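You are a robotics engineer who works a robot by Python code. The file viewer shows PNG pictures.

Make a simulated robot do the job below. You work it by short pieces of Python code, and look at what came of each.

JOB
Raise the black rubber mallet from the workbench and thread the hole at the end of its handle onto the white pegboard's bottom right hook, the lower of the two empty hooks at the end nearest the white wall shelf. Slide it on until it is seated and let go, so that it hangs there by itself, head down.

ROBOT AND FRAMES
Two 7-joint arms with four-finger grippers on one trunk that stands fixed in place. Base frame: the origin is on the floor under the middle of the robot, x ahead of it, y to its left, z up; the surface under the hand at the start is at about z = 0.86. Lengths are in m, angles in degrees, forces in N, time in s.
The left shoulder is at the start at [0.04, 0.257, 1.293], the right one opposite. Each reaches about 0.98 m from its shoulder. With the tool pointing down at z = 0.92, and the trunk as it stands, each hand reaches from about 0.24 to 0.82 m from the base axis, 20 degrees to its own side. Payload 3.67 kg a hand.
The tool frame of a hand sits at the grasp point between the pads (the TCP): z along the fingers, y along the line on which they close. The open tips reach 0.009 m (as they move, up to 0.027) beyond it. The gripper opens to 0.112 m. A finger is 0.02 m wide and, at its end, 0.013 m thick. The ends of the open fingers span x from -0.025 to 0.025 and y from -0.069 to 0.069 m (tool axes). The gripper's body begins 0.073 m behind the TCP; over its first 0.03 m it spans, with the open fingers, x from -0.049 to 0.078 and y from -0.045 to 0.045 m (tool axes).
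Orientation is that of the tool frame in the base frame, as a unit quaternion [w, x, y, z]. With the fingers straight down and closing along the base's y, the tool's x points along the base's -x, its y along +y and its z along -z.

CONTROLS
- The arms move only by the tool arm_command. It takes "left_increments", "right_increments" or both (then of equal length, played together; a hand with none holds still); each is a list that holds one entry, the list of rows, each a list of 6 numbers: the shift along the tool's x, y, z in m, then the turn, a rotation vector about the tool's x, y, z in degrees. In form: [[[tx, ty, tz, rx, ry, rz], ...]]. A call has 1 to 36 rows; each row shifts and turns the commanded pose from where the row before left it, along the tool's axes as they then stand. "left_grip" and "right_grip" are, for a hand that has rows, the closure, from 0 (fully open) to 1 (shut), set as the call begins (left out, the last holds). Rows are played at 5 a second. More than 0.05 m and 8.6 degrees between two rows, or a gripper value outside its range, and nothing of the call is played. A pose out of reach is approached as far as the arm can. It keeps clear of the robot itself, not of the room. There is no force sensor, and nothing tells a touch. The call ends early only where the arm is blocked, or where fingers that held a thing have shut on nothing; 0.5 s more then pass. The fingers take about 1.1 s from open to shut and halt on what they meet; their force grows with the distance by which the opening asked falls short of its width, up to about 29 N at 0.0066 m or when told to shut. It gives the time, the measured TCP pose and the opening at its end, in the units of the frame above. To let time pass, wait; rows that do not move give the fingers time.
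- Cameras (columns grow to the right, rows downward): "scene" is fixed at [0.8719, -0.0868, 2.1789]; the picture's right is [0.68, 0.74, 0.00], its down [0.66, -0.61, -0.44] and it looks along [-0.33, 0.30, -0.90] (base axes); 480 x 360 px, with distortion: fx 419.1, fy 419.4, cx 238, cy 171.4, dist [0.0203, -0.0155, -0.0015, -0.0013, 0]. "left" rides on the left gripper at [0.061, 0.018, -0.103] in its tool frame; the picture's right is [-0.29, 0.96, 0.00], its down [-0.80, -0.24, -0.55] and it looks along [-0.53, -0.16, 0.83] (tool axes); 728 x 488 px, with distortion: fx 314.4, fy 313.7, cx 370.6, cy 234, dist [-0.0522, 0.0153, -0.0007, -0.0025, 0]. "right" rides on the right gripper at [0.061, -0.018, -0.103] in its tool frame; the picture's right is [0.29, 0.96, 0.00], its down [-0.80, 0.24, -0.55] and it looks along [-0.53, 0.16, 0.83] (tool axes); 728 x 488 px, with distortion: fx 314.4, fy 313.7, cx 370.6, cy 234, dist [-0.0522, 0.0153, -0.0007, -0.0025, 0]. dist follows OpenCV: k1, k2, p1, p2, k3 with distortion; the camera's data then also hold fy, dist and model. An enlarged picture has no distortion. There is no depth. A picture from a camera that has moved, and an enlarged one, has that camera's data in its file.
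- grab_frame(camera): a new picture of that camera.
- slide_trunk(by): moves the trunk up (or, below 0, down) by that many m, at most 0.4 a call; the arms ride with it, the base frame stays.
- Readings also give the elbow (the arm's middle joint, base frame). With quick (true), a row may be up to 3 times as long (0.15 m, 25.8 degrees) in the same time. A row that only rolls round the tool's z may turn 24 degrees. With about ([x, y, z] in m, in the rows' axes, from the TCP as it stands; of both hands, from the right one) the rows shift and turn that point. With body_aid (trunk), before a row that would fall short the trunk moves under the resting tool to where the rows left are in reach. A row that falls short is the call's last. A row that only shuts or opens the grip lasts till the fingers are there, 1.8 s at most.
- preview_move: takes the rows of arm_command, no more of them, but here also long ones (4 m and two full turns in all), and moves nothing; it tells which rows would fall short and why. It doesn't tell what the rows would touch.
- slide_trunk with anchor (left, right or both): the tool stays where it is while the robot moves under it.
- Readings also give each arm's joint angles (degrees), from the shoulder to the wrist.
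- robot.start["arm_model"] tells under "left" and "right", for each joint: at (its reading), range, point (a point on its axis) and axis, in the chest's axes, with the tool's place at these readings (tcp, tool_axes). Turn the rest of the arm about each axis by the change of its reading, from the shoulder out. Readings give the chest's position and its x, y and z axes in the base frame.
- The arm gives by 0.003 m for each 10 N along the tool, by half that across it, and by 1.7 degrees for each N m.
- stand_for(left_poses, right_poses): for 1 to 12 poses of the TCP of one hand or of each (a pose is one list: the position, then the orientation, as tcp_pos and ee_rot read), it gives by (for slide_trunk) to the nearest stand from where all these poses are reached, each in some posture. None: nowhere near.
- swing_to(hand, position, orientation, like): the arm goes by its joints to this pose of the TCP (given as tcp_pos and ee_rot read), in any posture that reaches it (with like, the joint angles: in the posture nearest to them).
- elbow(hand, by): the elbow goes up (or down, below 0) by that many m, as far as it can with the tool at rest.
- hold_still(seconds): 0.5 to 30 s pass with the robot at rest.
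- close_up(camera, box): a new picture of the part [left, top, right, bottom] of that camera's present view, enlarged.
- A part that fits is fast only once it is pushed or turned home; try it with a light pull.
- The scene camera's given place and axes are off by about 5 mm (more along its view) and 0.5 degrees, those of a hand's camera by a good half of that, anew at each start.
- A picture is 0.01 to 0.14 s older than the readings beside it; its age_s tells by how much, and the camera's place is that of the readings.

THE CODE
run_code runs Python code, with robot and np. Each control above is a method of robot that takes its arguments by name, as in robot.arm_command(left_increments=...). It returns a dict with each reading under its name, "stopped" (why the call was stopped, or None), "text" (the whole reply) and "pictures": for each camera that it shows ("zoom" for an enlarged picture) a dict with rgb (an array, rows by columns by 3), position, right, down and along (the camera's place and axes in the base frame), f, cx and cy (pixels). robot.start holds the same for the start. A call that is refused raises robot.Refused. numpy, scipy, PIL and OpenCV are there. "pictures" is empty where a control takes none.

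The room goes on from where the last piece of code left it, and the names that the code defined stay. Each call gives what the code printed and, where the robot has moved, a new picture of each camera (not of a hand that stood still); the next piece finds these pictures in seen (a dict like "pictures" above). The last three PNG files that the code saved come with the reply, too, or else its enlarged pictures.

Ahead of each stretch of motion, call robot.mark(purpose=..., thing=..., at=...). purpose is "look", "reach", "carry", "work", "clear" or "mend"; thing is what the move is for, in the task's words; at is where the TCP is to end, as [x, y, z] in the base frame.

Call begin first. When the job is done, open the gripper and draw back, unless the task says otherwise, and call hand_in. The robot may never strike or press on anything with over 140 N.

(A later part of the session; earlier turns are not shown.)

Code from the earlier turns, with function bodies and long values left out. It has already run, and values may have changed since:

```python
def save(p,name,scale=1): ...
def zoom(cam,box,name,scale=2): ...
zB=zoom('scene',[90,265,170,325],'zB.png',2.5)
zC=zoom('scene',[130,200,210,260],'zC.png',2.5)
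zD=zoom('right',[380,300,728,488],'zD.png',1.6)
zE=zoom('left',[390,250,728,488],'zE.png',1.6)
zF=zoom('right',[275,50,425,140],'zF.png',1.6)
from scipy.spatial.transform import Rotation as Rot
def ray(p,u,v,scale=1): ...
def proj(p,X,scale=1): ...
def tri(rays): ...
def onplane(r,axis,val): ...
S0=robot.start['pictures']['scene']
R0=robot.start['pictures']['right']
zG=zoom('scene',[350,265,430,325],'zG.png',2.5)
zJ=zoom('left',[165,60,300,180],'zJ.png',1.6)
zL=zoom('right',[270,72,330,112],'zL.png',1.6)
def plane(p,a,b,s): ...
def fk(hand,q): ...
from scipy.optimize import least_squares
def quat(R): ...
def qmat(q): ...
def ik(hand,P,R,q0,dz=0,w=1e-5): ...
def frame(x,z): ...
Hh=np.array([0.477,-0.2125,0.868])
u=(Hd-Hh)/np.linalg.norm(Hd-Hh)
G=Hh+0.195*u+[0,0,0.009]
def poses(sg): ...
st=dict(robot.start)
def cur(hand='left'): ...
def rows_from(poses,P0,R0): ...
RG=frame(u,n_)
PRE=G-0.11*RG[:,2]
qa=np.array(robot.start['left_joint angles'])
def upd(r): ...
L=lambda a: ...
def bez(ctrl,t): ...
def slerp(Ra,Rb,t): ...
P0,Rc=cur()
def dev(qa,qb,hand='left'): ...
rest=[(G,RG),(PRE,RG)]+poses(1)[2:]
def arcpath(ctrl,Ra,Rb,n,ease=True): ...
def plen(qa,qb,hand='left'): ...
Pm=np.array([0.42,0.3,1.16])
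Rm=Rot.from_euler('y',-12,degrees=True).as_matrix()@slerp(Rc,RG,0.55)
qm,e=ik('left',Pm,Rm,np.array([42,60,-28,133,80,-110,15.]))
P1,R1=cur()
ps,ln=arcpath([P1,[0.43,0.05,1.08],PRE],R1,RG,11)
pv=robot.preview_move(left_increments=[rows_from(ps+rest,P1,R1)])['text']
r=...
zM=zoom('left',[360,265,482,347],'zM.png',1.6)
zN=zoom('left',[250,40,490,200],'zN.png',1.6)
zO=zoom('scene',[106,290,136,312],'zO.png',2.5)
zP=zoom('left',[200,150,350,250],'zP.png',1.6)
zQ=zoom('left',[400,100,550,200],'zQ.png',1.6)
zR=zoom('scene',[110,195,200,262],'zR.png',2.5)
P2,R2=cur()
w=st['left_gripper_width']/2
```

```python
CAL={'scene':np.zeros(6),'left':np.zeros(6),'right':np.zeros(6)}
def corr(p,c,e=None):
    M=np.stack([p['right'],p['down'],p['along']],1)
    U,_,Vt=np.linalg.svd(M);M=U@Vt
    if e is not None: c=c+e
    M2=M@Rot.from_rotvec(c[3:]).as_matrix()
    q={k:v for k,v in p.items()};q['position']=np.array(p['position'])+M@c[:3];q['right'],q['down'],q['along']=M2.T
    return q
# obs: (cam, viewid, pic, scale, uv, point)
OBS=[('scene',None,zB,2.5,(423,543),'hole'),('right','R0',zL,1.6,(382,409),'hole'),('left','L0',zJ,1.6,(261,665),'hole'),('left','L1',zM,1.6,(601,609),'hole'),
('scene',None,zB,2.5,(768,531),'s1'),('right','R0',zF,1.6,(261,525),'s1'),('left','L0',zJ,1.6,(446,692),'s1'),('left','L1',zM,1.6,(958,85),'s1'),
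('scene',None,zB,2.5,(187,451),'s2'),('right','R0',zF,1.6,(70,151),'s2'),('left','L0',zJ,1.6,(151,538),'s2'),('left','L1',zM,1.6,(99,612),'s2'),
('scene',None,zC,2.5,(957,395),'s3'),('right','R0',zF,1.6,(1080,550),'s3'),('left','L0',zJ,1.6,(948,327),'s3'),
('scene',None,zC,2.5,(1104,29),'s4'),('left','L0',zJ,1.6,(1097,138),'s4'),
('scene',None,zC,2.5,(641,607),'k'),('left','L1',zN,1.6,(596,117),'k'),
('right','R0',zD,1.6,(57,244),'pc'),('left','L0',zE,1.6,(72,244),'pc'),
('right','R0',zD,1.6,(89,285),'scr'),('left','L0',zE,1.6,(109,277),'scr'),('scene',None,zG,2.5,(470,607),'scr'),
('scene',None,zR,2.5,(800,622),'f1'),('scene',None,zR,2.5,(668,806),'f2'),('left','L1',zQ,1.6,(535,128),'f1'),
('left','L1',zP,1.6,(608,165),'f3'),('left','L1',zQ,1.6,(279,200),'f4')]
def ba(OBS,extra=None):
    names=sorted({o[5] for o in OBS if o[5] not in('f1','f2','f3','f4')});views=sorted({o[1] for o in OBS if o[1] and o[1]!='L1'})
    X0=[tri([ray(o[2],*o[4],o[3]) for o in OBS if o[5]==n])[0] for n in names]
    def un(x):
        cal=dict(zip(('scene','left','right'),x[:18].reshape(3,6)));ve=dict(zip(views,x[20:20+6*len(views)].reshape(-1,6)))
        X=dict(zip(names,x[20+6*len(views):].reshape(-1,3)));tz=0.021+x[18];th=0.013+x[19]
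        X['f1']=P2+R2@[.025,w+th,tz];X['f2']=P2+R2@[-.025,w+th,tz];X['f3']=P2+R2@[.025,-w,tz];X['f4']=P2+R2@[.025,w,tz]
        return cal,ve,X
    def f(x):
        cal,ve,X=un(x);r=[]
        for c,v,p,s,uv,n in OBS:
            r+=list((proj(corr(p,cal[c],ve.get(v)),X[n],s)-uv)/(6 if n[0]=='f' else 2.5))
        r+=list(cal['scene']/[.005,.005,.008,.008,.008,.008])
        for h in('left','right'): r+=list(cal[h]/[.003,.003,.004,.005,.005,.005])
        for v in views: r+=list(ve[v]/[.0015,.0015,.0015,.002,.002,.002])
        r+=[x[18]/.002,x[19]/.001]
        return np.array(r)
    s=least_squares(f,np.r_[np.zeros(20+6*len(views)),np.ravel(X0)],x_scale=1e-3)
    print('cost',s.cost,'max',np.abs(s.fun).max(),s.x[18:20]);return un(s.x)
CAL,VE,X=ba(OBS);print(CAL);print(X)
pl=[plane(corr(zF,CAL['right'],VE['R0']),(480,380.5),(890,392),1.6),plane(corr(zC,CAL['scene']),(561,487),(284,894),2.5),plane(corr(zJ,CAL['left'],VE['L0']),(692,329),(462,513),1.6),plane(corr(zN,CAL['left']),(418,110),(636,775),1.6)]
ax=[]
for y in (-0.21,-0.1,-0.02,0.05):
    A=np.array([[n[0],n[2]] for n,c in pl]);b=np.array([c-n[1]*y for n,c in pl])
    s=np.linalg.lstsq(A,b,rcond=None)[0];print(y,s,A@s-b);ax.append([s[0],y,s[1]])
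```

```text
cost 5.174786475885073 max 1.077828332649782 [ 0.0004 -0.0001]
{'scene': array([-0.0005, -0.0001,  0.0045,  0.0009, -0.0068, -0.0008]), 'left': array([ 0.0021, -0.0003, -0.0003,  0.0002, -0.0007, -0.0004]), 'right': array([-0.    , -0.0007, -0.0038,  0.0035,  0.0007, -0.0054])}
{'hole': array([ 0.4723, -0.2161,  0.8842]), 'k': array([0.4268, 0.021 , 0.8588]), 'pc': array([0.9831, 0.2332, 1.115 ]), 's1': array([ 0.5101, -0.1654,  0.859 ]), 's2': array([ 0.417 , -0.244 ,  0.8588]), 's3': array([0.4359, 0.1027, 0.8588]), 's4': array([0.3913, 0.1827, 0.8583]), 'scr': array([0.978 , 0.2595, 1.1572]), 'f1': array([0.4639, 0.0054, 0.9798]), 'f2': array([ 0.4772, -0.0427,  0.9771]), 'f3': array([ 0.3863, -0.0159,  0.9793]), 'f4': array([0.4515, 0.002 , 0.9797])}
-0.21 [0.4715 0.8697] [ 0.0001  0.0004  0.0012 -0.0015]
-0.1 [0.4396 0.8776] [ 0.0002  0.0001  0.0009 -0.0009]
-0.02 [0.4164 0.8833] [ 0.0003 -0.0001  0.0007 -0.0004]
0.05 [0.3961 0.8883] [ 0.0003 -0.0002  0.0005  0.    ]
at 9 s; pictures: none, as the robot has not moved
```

```python
Hh=np.array([0.4728,-0.2155,0.8715]);Hd=np.array([0.3958,0.051,0.888]);u=(Hd-Hh)/np.linalg.norm(Hd-Hh)
n_=np.array([0,0,-1.]);n_-=u*(n_@u);RG=frame(u,n_)
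G=Hh+0.195*u-0.008*RG[:,2];print(G)
robot.mark(purpose='reach',thing='black rubber mallet',at=L(G))
ps,_=arcpath([P2,G-0.06*RG[:,2],G],R2,RG,7)
r=robot.arm_command(left_increments=[rows_from(ps,P2,R2)]);upd(r)
P3,R3=cur();print(R3.T@(G-P3),np.degrees(Rot.from_matrix(R3.T@RG).as_rotvec()))
if np.linalg.norm(G-P3)<0.004:
    r=robot.arm_command(left_increments=[[[0]*6]],left_grip=1.0);upd(r)
```

```text
[ 0.4189 -0.0289  0.8911]
clock: 10.8
left_tcp_pos: [0.4219, -0.0291, 0.8947]
left_ee_rot: [-0.027, 0.6, 0.799, 0.02]
left_gripper_width: 0.0765
left_joint angles: [66.8, 20.7, -91.3, 104.5, 67.0, -90.0, 10.9]
left_elbow: [0.352, 0.3515, 1.1586]
right_tcp_pos: [0.3523, -0.0464, 1.6049]
right_ee_rot: [-0.002, 0.0, 1.0, 0.0]
right_gripper_width: 0.1119
right_joint angles: [168.2, 14.6, -118.0, 70.6, -19.2, 115.4, -127.0]
right_elbow: [0.1262, -0.3162, 1.6277]
left joints allow a turn about the tool's z of: [180.0, -180.0]
trunk travel left (down, up): [-0.414, 0.1]
chest position: [0.0076, -0.0006, 1.2913]
chest axes: [[1.0, -0.0002, -0.0053], [0.0002, 1.0, 0.0004], [0.0053, -0.0004, 1.0]]
[ 0.0007 -0.0028  0.0037] [-0.03   -0.4479  0.0749]
at 11 s; pictures: scene, right, left
```

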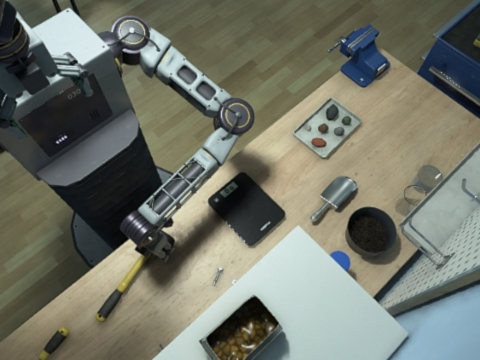

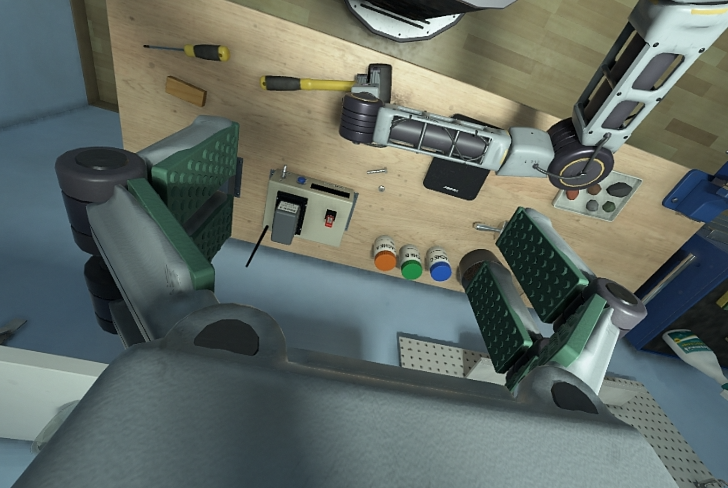

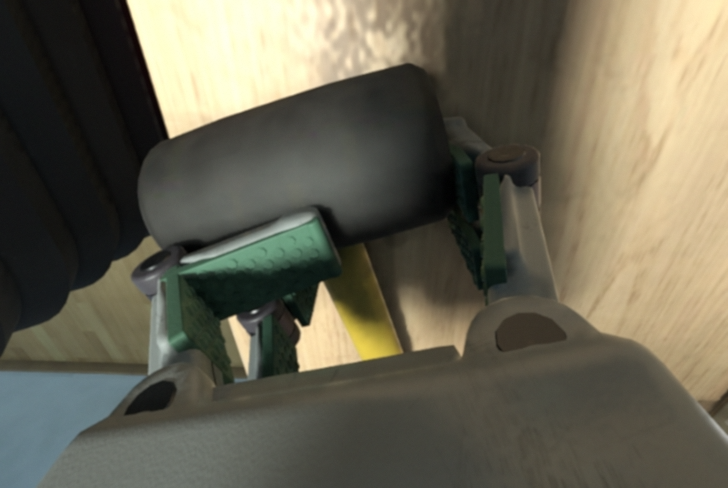

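```python
zS=zoom('scene',[70,275,150,335],'zS.png',2.5)
zT=zoom('right',[250,40,400,130],'zT.png',1.6)
zU=zoom('scene',[110,215,190,275],'zU.png',2.5)
```

```text
at 11 s; pictures: zS.png, zT.png, zU.png
```

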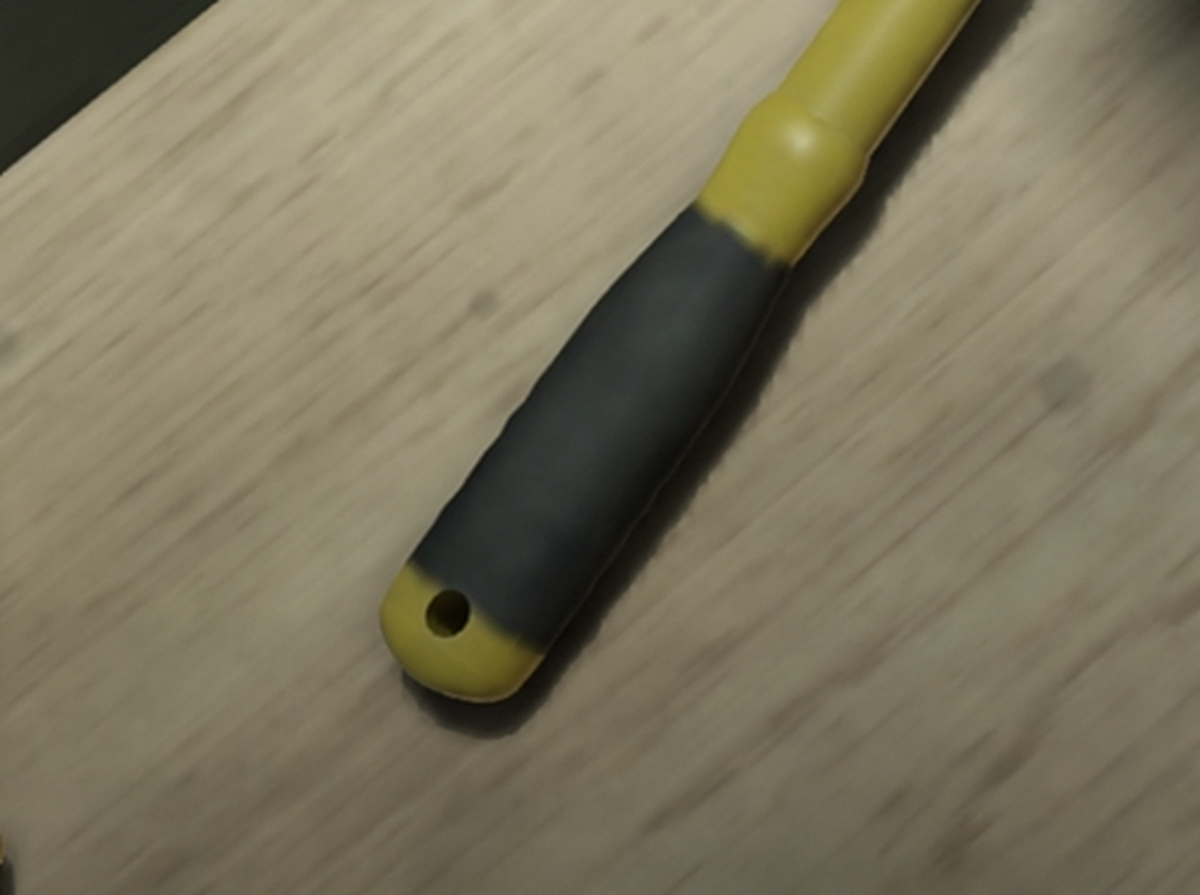

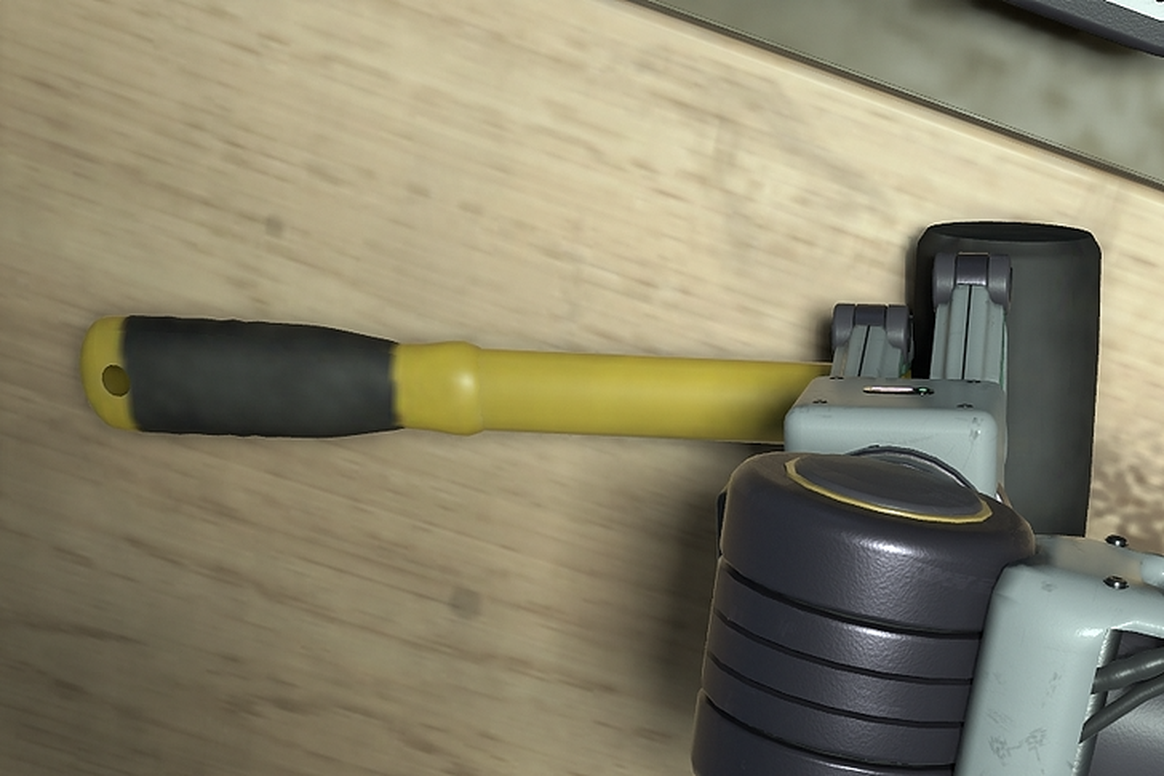

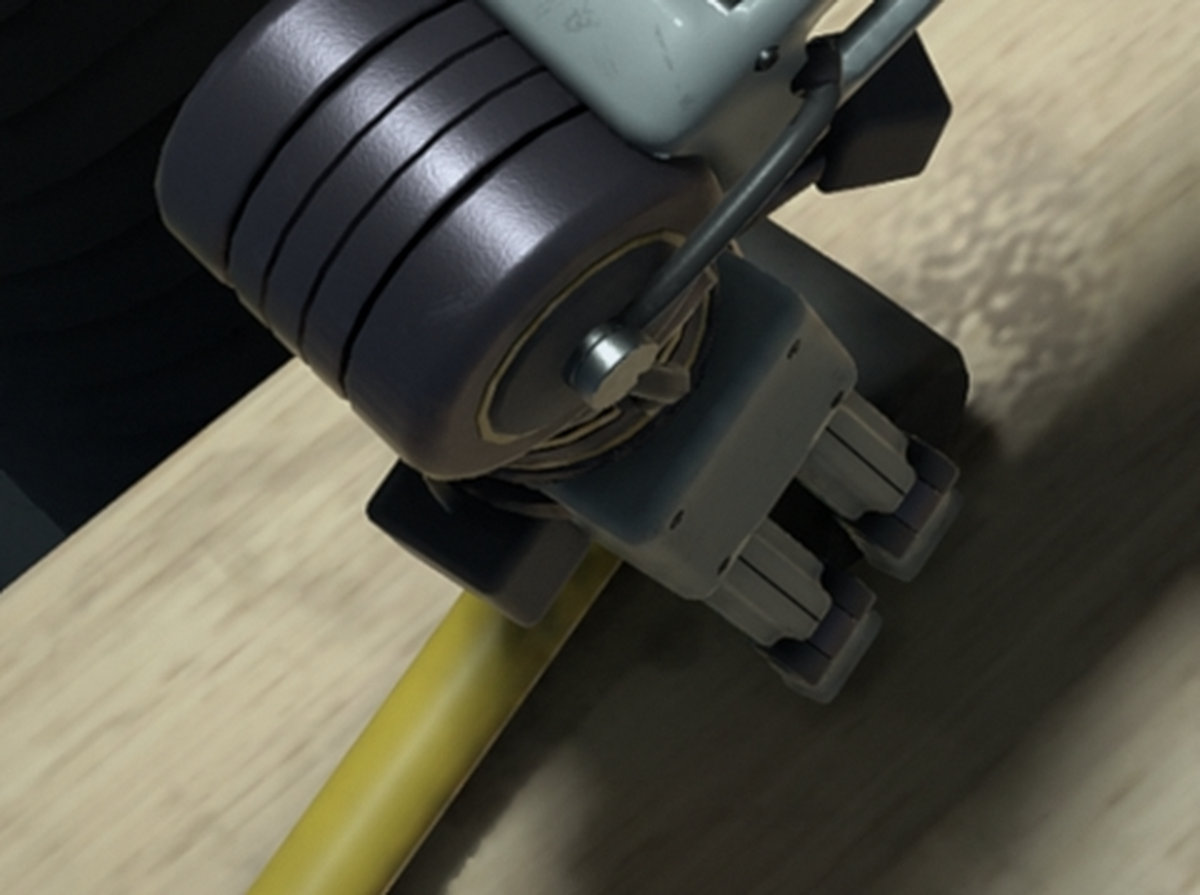

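```python
h1=onplane(ray(corr(zS,CAL['scene']),448,613,2.5),2,0.8842);h2=onplane(ray(corr(zT,CAL['right']),116,380,1.6),2,0.8842)
print(h1,h2,onplane(ray(corr(zT,CAL['right']),465,602,1.6),2,0.859),X['s1'])
a1=onplane(ray(corr(zU,CAL['scene']),318,894,2.5),2,0.879);a2=onplane(ray(corr(zT,CAL['right']),770,401,1.6),2,0.883);print(a1,a2)
sh=h1-X['hole'];print('shift',sh)
G2=G+sh
robot.mark(purpose='mend',thing='black rubber mallet',at=L(G2-0.065*RG[:,2]))
up=-RG[:,2]
ps=[(G+d*up,RG) for d in (0.006,0.018,0.032,0.046,0.058)]+[(G+0.068*up+0.2*sh,RG),(G+0.072*up+0.55*sh,RG),(G+0.069*up+0.87*sh,RG),(G2+0.065*up,RG)]
r=robot.arm_command(left_increments=[rows_from(ps,G,RG)]);upd(r);print(ps[-1][0])
```

```text
[ 0.4706 -0.2798  0.8842] [ 0.4682 -0.2801  0.8842] [ 0.5079 -0.166   0.859 ] [ 0.5101 -0.1654  0.859 ]
[ 0.4328 -0.1423  0.879 ] [ 0.4141 -0.0828  0.883 ]
shift [-0.0017 -0.0637  0.    ]
clock: 13.1
left_tcp_pos: [0.4175, -0.0956, 0.9555]
left_ee_rot: [-0.026, 0.6, 0.799, 0.02]
left_gripper_width: 0.076
left_joint angles: [70.0, 10.7, -87.0, 99.5, 71.0, -95.9, 14.1]
left_elbow: [0.3721, 0.2891, 1.1711]
right_tcp_pos: [0.3504, -0.0462, 1.6058]
right_ee_rot: [0.0, -0.001, 1.0, 0.001]
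right_gripper_width: 0.1119
right_joint angles: [168.3, 14.5, -117.9, 70.5, -19.2, 115.4, -126.8]
right_elbow: [0.1257, -0.3172, 1.6263]
left joints allow a turn about the tool's z of: [180.0, -170.0]
trunk travel left (down, up): [-0.414, 0.1]
chest position: [0.0061, -0.0016, 1.292]
chest axes: [[1.0, 0.0001, -0.0041], [-0.0001, 1.0, 0.0005], [0.0041, -0.0005, 1.0]]
[ 0.4183 -0.0964  0.956 ]
at 13 s; pictures: scene, right, left
```

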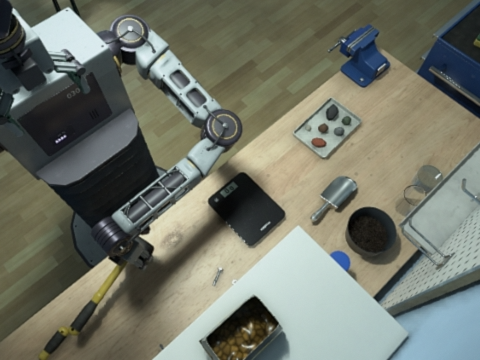

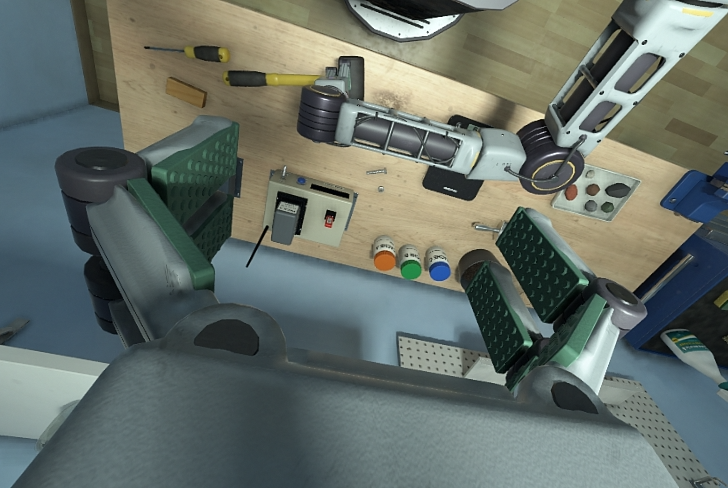

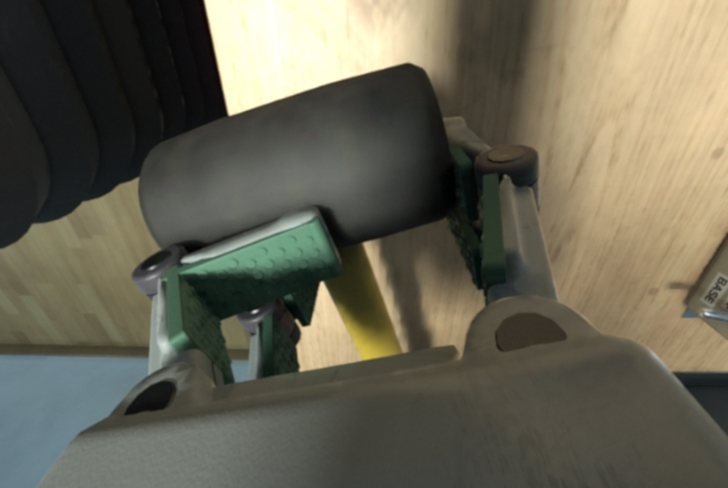

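```python
zS=zoom('scene',[30,290,123,360],'zS.png',2.5)
zT=zoom('right',[180,25,380,135],'zT.png',1.6)
print('screwdriver end',onplane(ray(corr(S0,CAL['scene']),200,988,3),2,0.873),onplane(ray(corr(R0,CAL['right']),228,55),2,0.873))
P4,R4=cur();print('pred hole',proj(corr(zS,CAL['scene']),P4+R4@R3.T@(h1-P3),2.5),proj(corr(zT,CAL['right']),P4+R4@R3.T@(h1-P3),1.6),P4+R4@R3.T@(h1-P3))
print('edge',onplane(ray(corr(S0,CAL['scene']),275,805,3),2,0.859))
```

```text
screwdriver end [ 0.4317 -0.3735  0.873 ] [ 0.4324 -0.3703  0.873 ]
pred hole [540.1693 499.058 ] [281.8398 381.7838] [ 0.4662 -0.3463  0.9454]
edge [ 0.3244 -0.2222  0.859 ]
at 13 s; pictures: zS.png, zT.png
```

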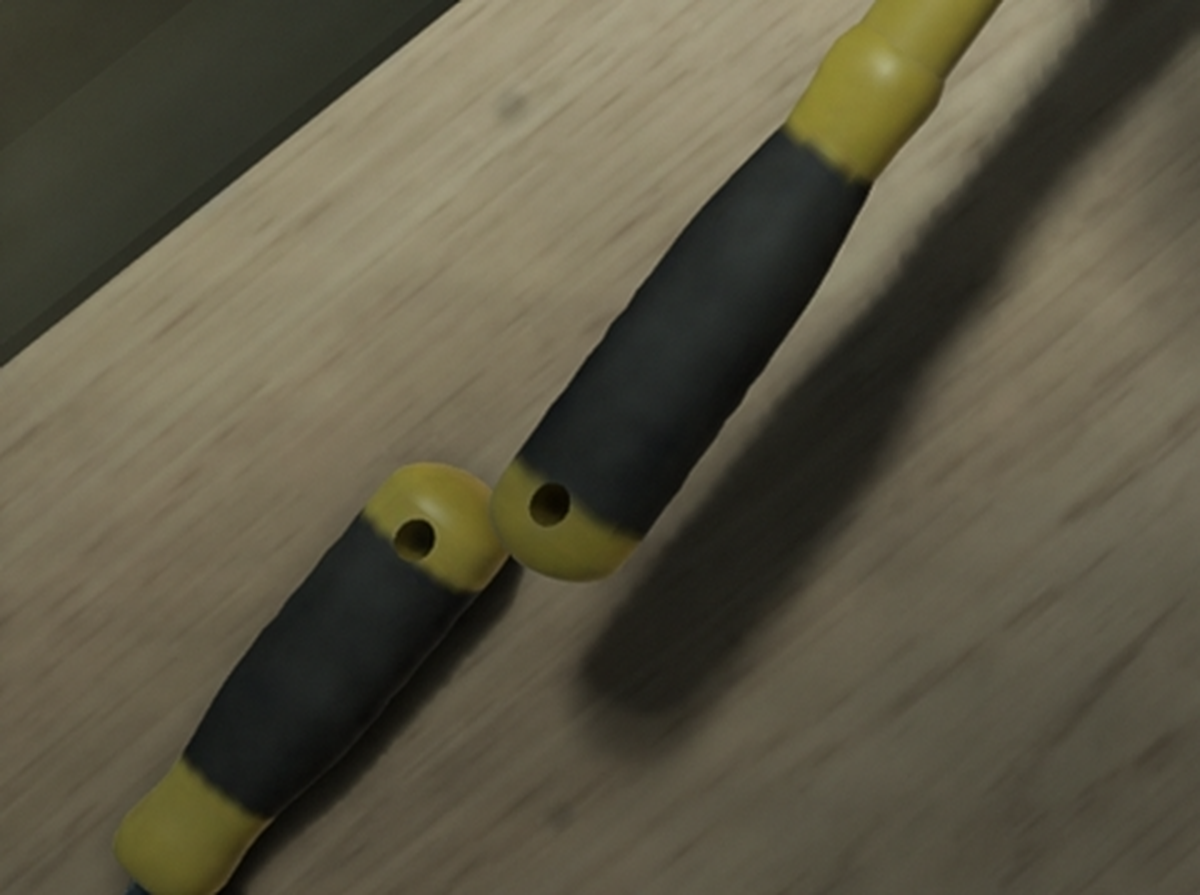

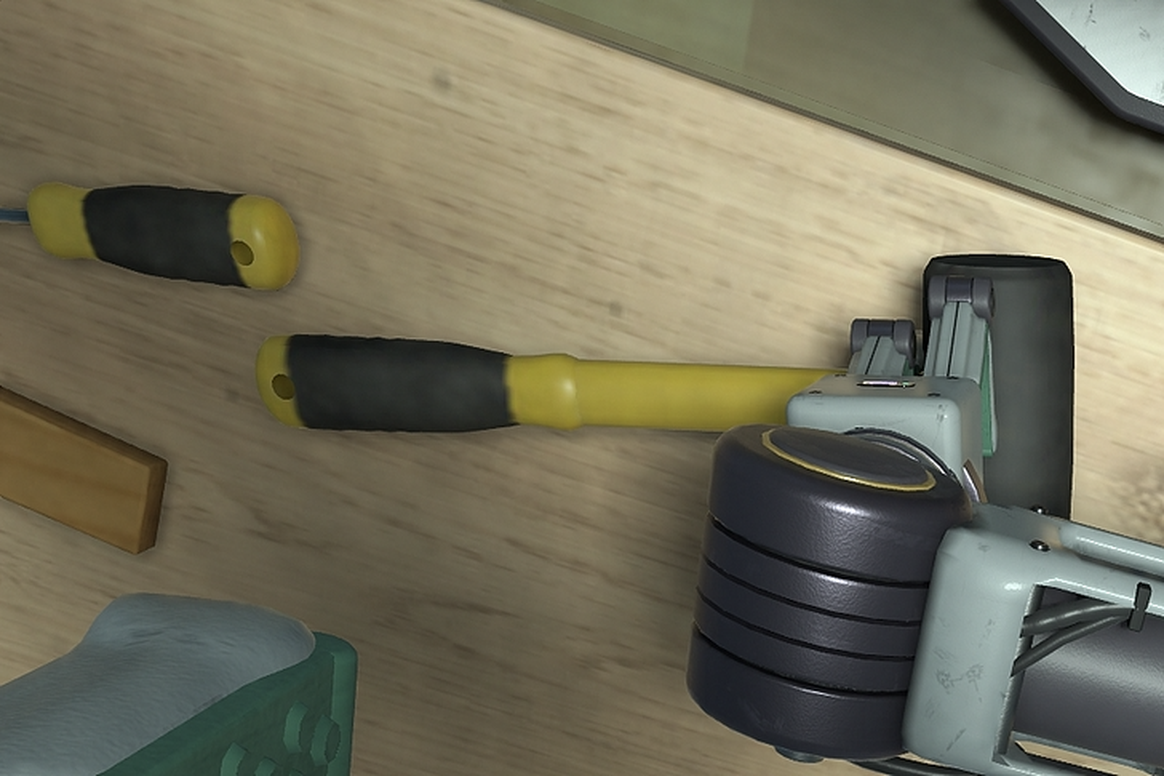

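```python
CP=G2+0.065*up;CR=RG
D=np.array([0.431,-0.045,0.8942])
robot.mark(purpose='mend',thing='black rubber mallet',at=L(D))
ps,_=arcpath([CP,[D[0],D[1],0.93],D],CR,RG,8)
r=robot.arm_command(left_increments=[rows_from(ps,CP,CR)]);CP=D;print(r['left_tcp_pos'],r['stopped'])
r=robot.arm_command(left_increments=[[[0]*6]],left_grip=0.0);upd(r)
```

```text
[0.4307, -0.0429, 0.8963] None
clock: 20.1
left_tcp_pos: [0.4326, -0.0434, 0.9007]
left_ee_rot: [-0.029, 0.601, 0.798, 0.016]
left_gripper_width: 0.1062
left_joint angles: [66.9, 18.0, -90.1, 100.4, 68.1, -90.5, 8.9]
left_elbow: [0.3576, 0.3349, 1.1598]
right_tcp_pos: [0.3491, -0.0439, 1.6051]
right_ee_rot: [0.0, -0.001, 1.0, 0.0]
right_gripper_width: 0.1119
right_joint angles: [168.2, 14.6, -117.9, 70.5, -19.3, 115.3, -126.9]
right_elbow: [0.1257, -0.3172, 1.6263]
left joints allow a turn about the tool's z of: [180.0, -180.0]
trunk travel left (down, up): [-0.414, 0.1]
chest position: [0.0057, -0.0, 1.2923]
chest axes: [[1.0, 0.0, -0.0037], [0.0, 1.0, -0.0002], [0.0037, 0.0002, 1.0]]
at 20 s; pictures: scene, left
```

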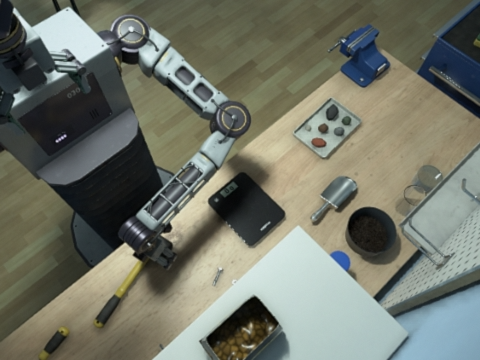

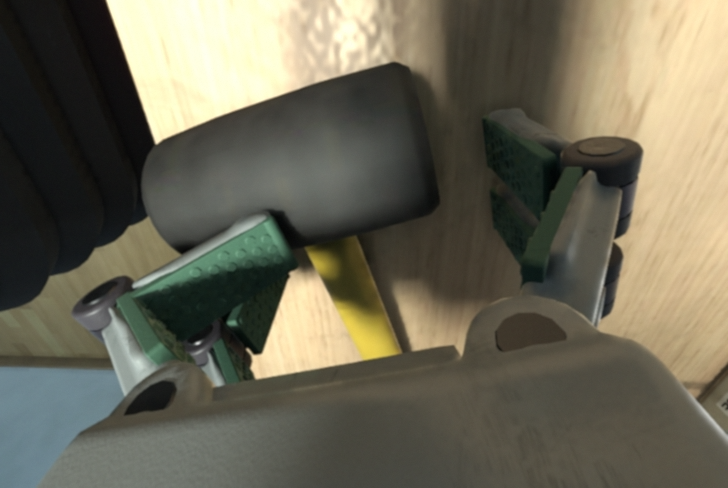

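```python
T=D+[0.006,0,0.052]
robot.mark(purpose='mend',thing='black rubber mallet',at=L(T))
ps=[(D+[dx,0,dz],RG) for dx,dz in ((0.001,0.008),(0.003,0.016),(0.005,0.026),(0.006,0.04),(0.006,0.052))]
r=robot.arm_command(left_increments=[rows_from(ps,CP,CR)]);upd(r);CP=T;print(T)
zS=zoom('scene',[70,275,150,335],'zS.png',2.5)
zT=zoom('right',[250,40,400,130],'zT.png',1.6)
```

```text
clock: 21.5
left_tcp_pos: [0.4362, -0.0427, 0.9457]
left_ee_rot: [-0.024, 0.6, 0.799, 0.018]
left_gripper_width: 0.1118
left_joint angles: [70.0, 18.7, -87.5, 103.1, 71.1, -93.8, 10.1]
left_elbow: [0.3662, 0.3382, 1.1763]
right_tcp_pos: [0.3493, -0.0444, 1.605]
right_ee_rot: [0.0, -0.001, 1.0, 0.001]
right_gripper_width: 0.1119
right_joint angles: [168.2, 14.7, -117.9, 70.9, -19.3, 115.1, -126.8]
right_elbow: [0.1279, -0.3199, 1.6291]
left joints allow a turn about the tool's z of: [180.0, -170.0]
trunk travel left (down, up): [-0.414, 0.1]
chest position: [0.0061, -0.0015, 1.2937]
chest axes: [[1.0, 0.0, -0.0038], [0.0, 1.0, 0.0002], [0.0038, -0.0002, 1.0]]
[ 0.437  -0.045   0.9462]
at 22 s; pictures: scene, left, zS.png, zT.png
```

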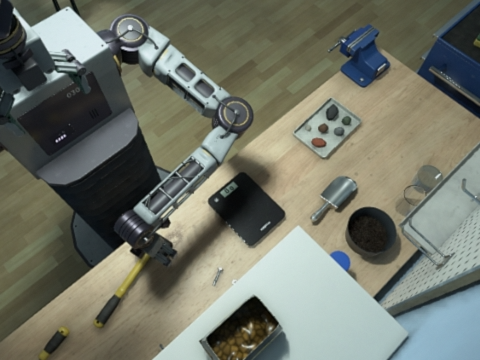

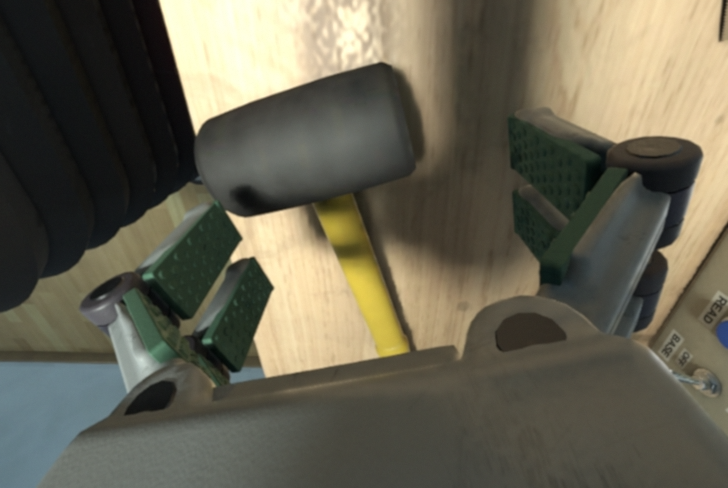

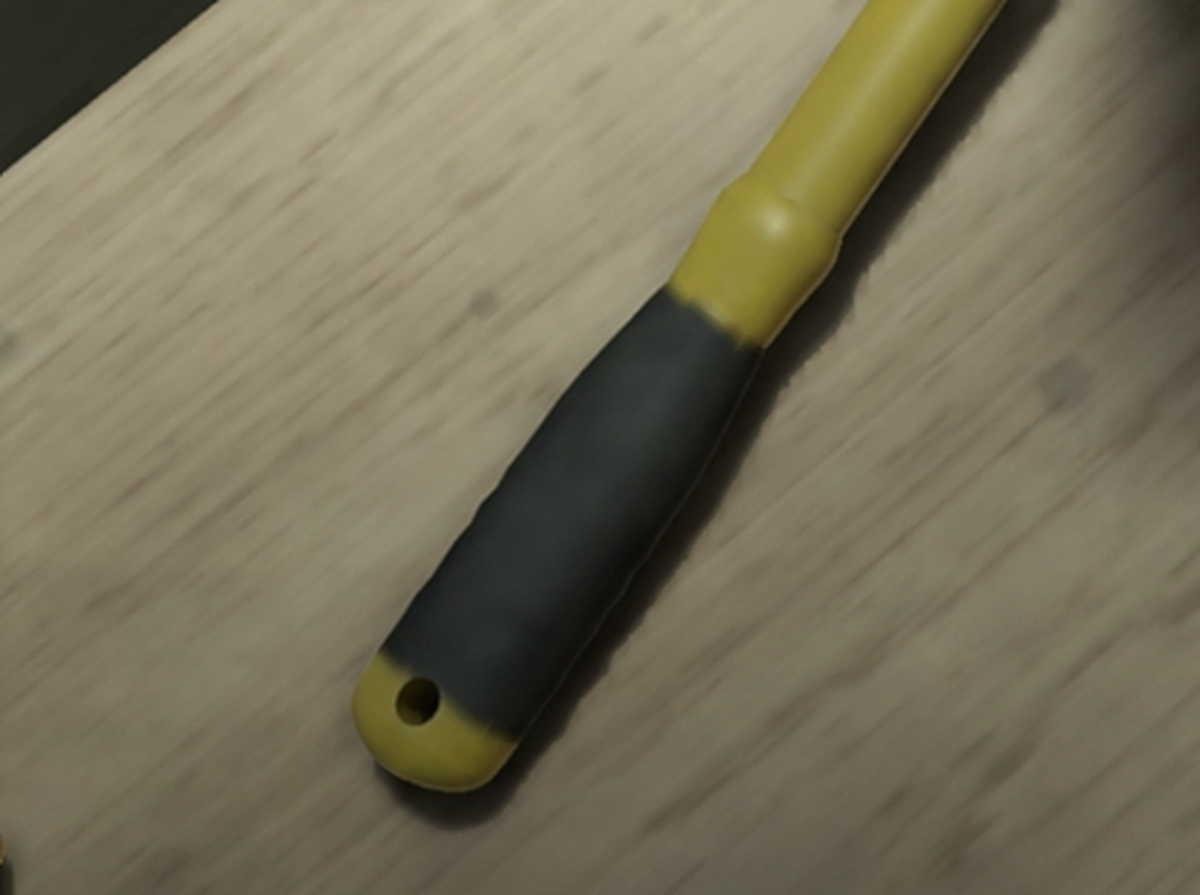

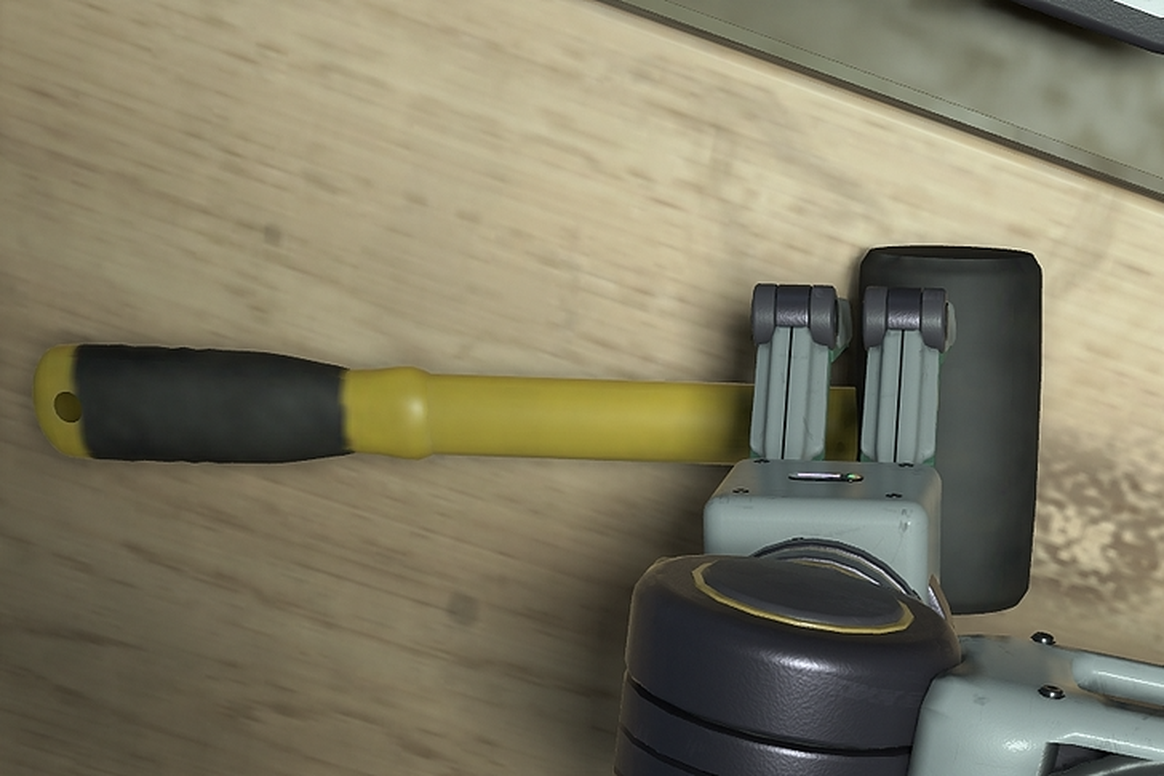

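```python
h1=onplane(ray(corr(zS,CAL['scene']),418,701,2.5),2,0.8842)
cT=corr(zT,CAL['right']);off=X['s1']-onplane(ray(cT,461,609,1.6),2,0.859)
h2=onplane(ray(cT,67,406,1.6),2,0.8842)+off;a2=onplane(ray(cT,720,423,1.6),2,0.884)+off
Lp=corr(seen['left'],CAL['left']);a3=onplane(ray(Lp,333,200),2,0.886);a4=onplane(ray(Lp,388,333),2,0.879)
print(h1,h2,a2,a3,a4,off)
Hh=h1+[0.0003,0.0006,-0.0127]
for a in (a2,a3,a4): d=a-Hh;print(np.degrees(np.arctan2(-d[0],d[1])))
d=(a2+a3)/2-Hh;d[2]=0;d/=np.linalg.norm(d);u=d+[0,0,0.0595];u/=np.linalg.norm(u)
n_=np.array([0,0,-1.]);n_-=u*(n_@u);RG=frame(u,n_);G=Hh+0.192*u-0.008*RG[:,2];print(G)
robot.mark(purpose='reach',thing='black rubber mallet',at=L(G))
ps,_=arcpath([CP,G-0.06*RG[:,2],G],CR,RG,7)
r=robot.arm_command(left_increments=[rows_from(ps,CP,CR)],left_grip=0.3);upd(r);CP,CR=G,RG
```

```text
[ 0.4803 -0.2934  0.8842] [ 0.4797 -0.2927  0.8842] [ 0.4242 -0.0946  0.884 ] [ 0.4153 -0.0581  0.886 ] [ 0.4498 -0.1761  0.879 ] [0.0016 0.0019 0.    ]
15.88883978367272
15.558731103854779
14.790343660357081
[ 0.4289 -0.1088  0.8909]
clock: 23.4
left_tcp_pos: [0.4274, -0.1073, 0.8899]
left_ee_rot: [-0.026, 0.603, 0.797, 0.019]
left_gripper_width: 0.078
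left_joint angles: [66.1, 7.9, -90.9, 91.7, 66.7, -90.3, 10.5]
left_elbow: [0.3618, 0.2707, 1.1512]
right_tcp_pos: [0.3492, -0.0462, 1.6061]
right_ee_rot: [0.0, -0.001, 1.0, 0.001]
right_gripper_width: 0.1119
right_joint angles: [168.2, 14.7, -117.9, 70.9, -19.3, 115.1, -126.8]
right_elbow: [0.1279, -0.3199, 1.6291]
left joints allow a turn about the tool's z of: [180.0, -190.0]
trunk travel left (down, up): [-0.414, 0.1]
chest position: [0.0061, -0.002, 1.2938]
chest axes: [[1.0, 0.0, -0.0038], [0.0, 1.0, 0.0006], [0.0038, -0.0006, 1.0]]
at 23 s; pictures: scene, left
```

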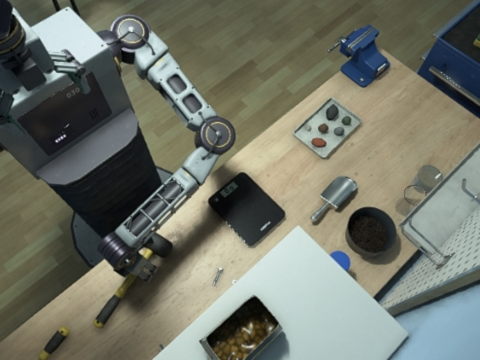

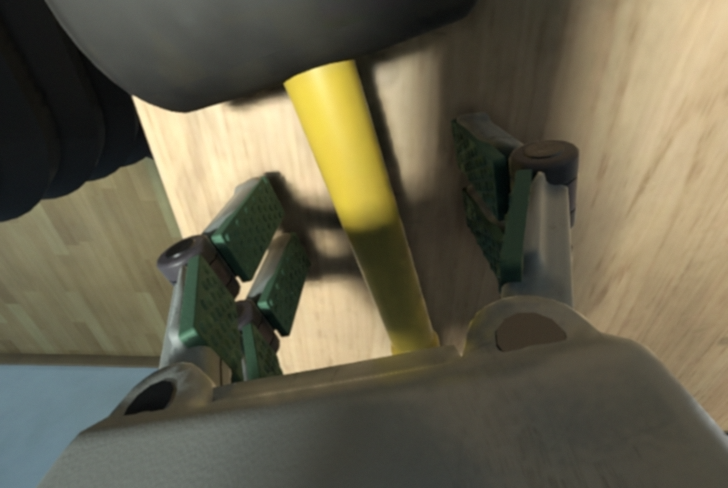

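```python
r=robot.arm_command(left_increments=[[[0]*6]],left_grip=1.0);upd(r)
Pg,Rg=cur()
zS=zoom('scene',[70,275,150,335],'zS.png',2.5)
zG0=zoom('left',[200,30,560,370],'zG0.png',1.6)
```

```text
clock: 24.1
left_tcp_pos: [0.4271, -0.1074, 0.8904]
left_ee_rot: [-0.027, 0.602, 0.798, 0.019]
left_gripper_width: 0.0225
left_joint angles: [66.1, 7.8, -90.9, 91.6, 66.8, -90.4, 10.5]
left_elbow: [0.3641, 0.2696, 1.1513]
right_tcp_pos: [0.349, -0.046, 1.6061]
right_ee_rot: [0.0, -0.001, 1.0, 0.001]
right_gripper_width: 0.1119
right_joint angles: [168.2, 14.7, -117.9, 70.9, -19.3, 115.1, -126.8]
right_elbow: [0.1279, -0.3199, 1.6291]
left joints allow a turn about the tool's z of: [180.0, -190.0]
trunk travel left (down, up): [-0.414, 0.1]
chest position: [0.0059, -0.0018, 1.2938]
chest axes: [[1.0, 0.0, -0.0037], [0.0, 1.0, 0.0005], [0.0037, -0.0005, 1.0]]
at 24 s; pictures: scene, left, zS.png, zG0.png
```

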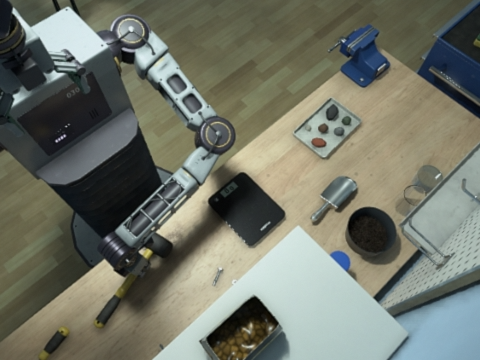

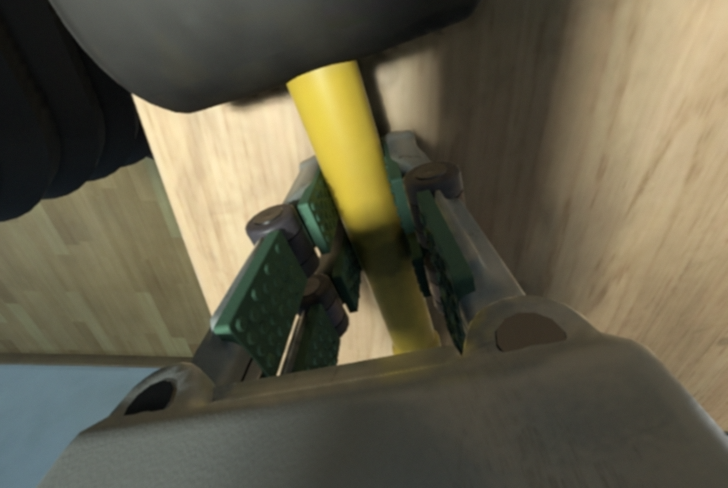

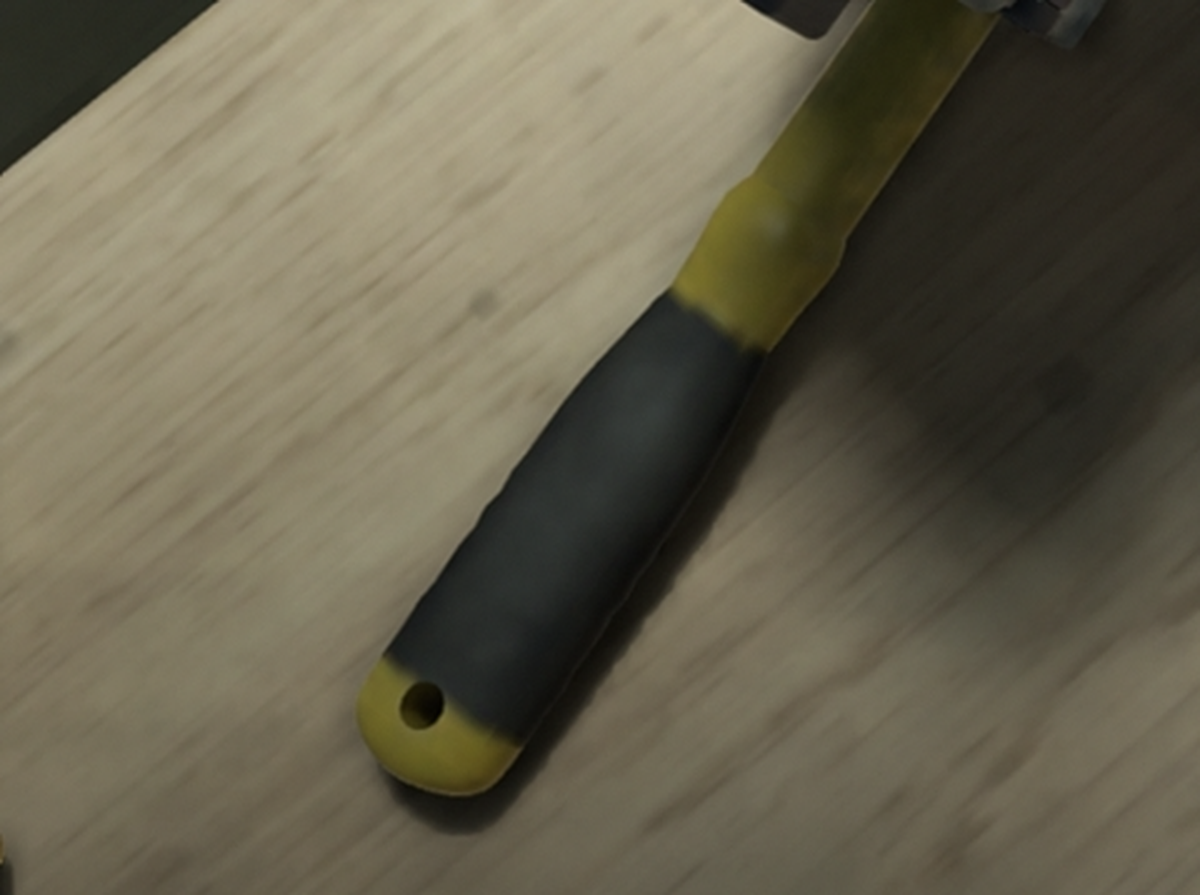

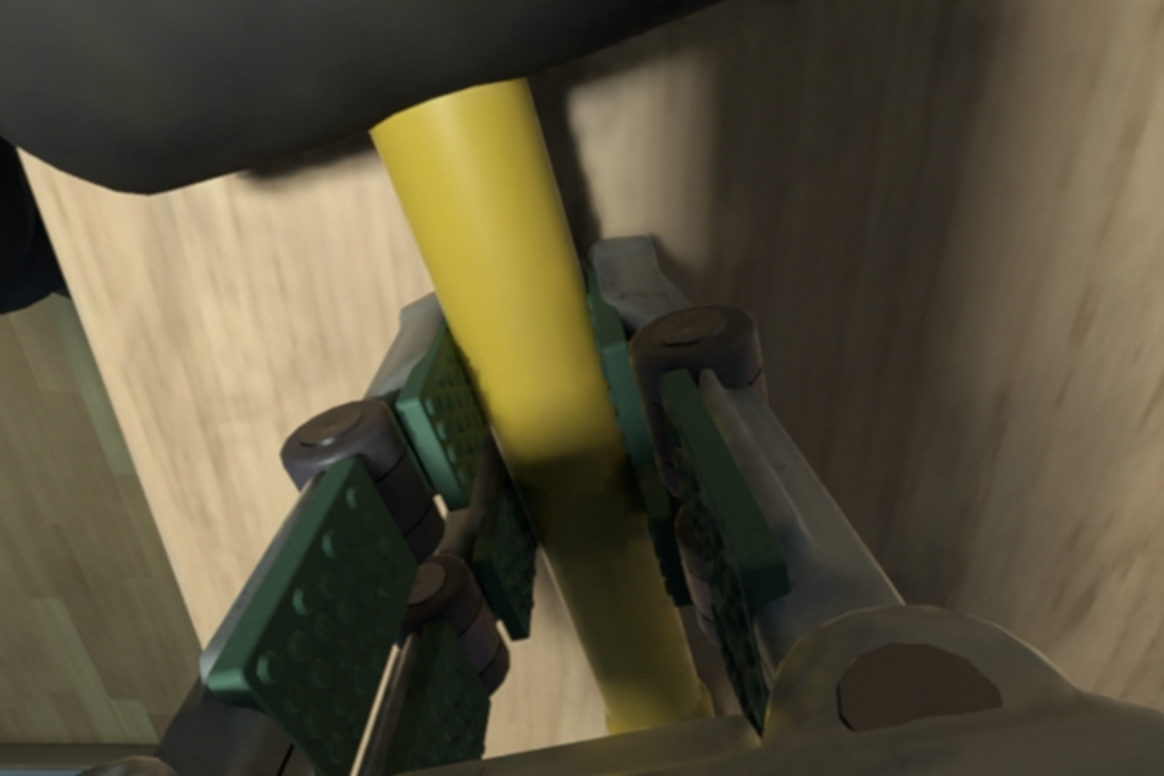

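```python
hT=Rg.T@(onplane(ray(corr(zS,CAL['scene']),422,705,2.5),2,0.8842)-Pg);print('hole top in tool',hT)
T=G+[0,0.01,0.08]
robot.mark(purpose='carry',thing='black rubber mallet',at=[0.69,0.30,1.40])
ps,_=arcpath([CP,G+[0,0,0.04],T],CR,RG,6)
r=robot.arm_command(left_increments=[rows_from(ps,CP,CR)]);upd(r);CP=T
zG1=zoom('left',[200,30,560,370],'zG1.png',1.6)
def zat(cam,Xw,name,wd=None,scale=None):
    p=robot.grab_frame(camera=cam)['pictures'][cam]
    uv=proj(corr(p,CAL[cam]),Xw)
    W,Hh_=(480,360) if cam=='scene' else (728,488)
    wd=wd or W/6;ht=wd*Hh_/W
    l=float(np.clip(uv[0]-wd/2,0,W-wd));t=float(np.clip(uv[1]-ht/2,0,Hh_-ht))
    return zoom(cam,[round(l),round(t),round(l+wd),round(t+ht)],name,scale or (2.5 if cam=='scene' else 1.6))
P5,R5=cur();hw=P5+R5@hT
zS5=zat('scene',hw,'zS5.png');zR5=zat('right',hw,'zR5.png')
print(proj(corr(zS5,CAL['scene']),hw,2.5),proj(corr(zR5,CAL['right']),hw,1.6))
```

```text
hole top in tool [-0.1936  0.0013 -0.0066]
clock: 25.7
left_tcp_pos: [0.4303, -0.0988, 0.9707]
left_ee_rot: [-0.025, 0.603, 0.797, 0.016]
left_gripper_width: 0.0225
left_joint angles: [71.2, 10.1, -85.8, 97.8, 72.5, -96.5, 12.4]
left_elbow: [0.3726, 0.287, 1.1802]
right_tcp_pos: [0.3493, -0.0461, 1.606]
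right_ee_rot: [0.0, -0.001, 1.0, 0.001]
right_gripper_width: 0.1119
right_joint angles: [168.2, 14.6, -117.9, 70.7, -19.3, 115.3, -126.8]
right_elbow: [0.1257, -0.3186, 1.6303]
left joints allow a turn about the tool's z of: [180.0, -170.0]
trunk travel left (down, up): [-0.414, 0.1]
chest position: [0.0064, -0.0002, 1.2936]
chest axes: [[1.0, 0.0, -0.004], [0.0, 1.0, 0.0005], [0.004, -0.0005, 1.0]]
[600.1402 452.061 ] [590.3521 392.1548]
at 26 s; pictures: scene, left, zG1.png, zS5.png, zR5.png
```

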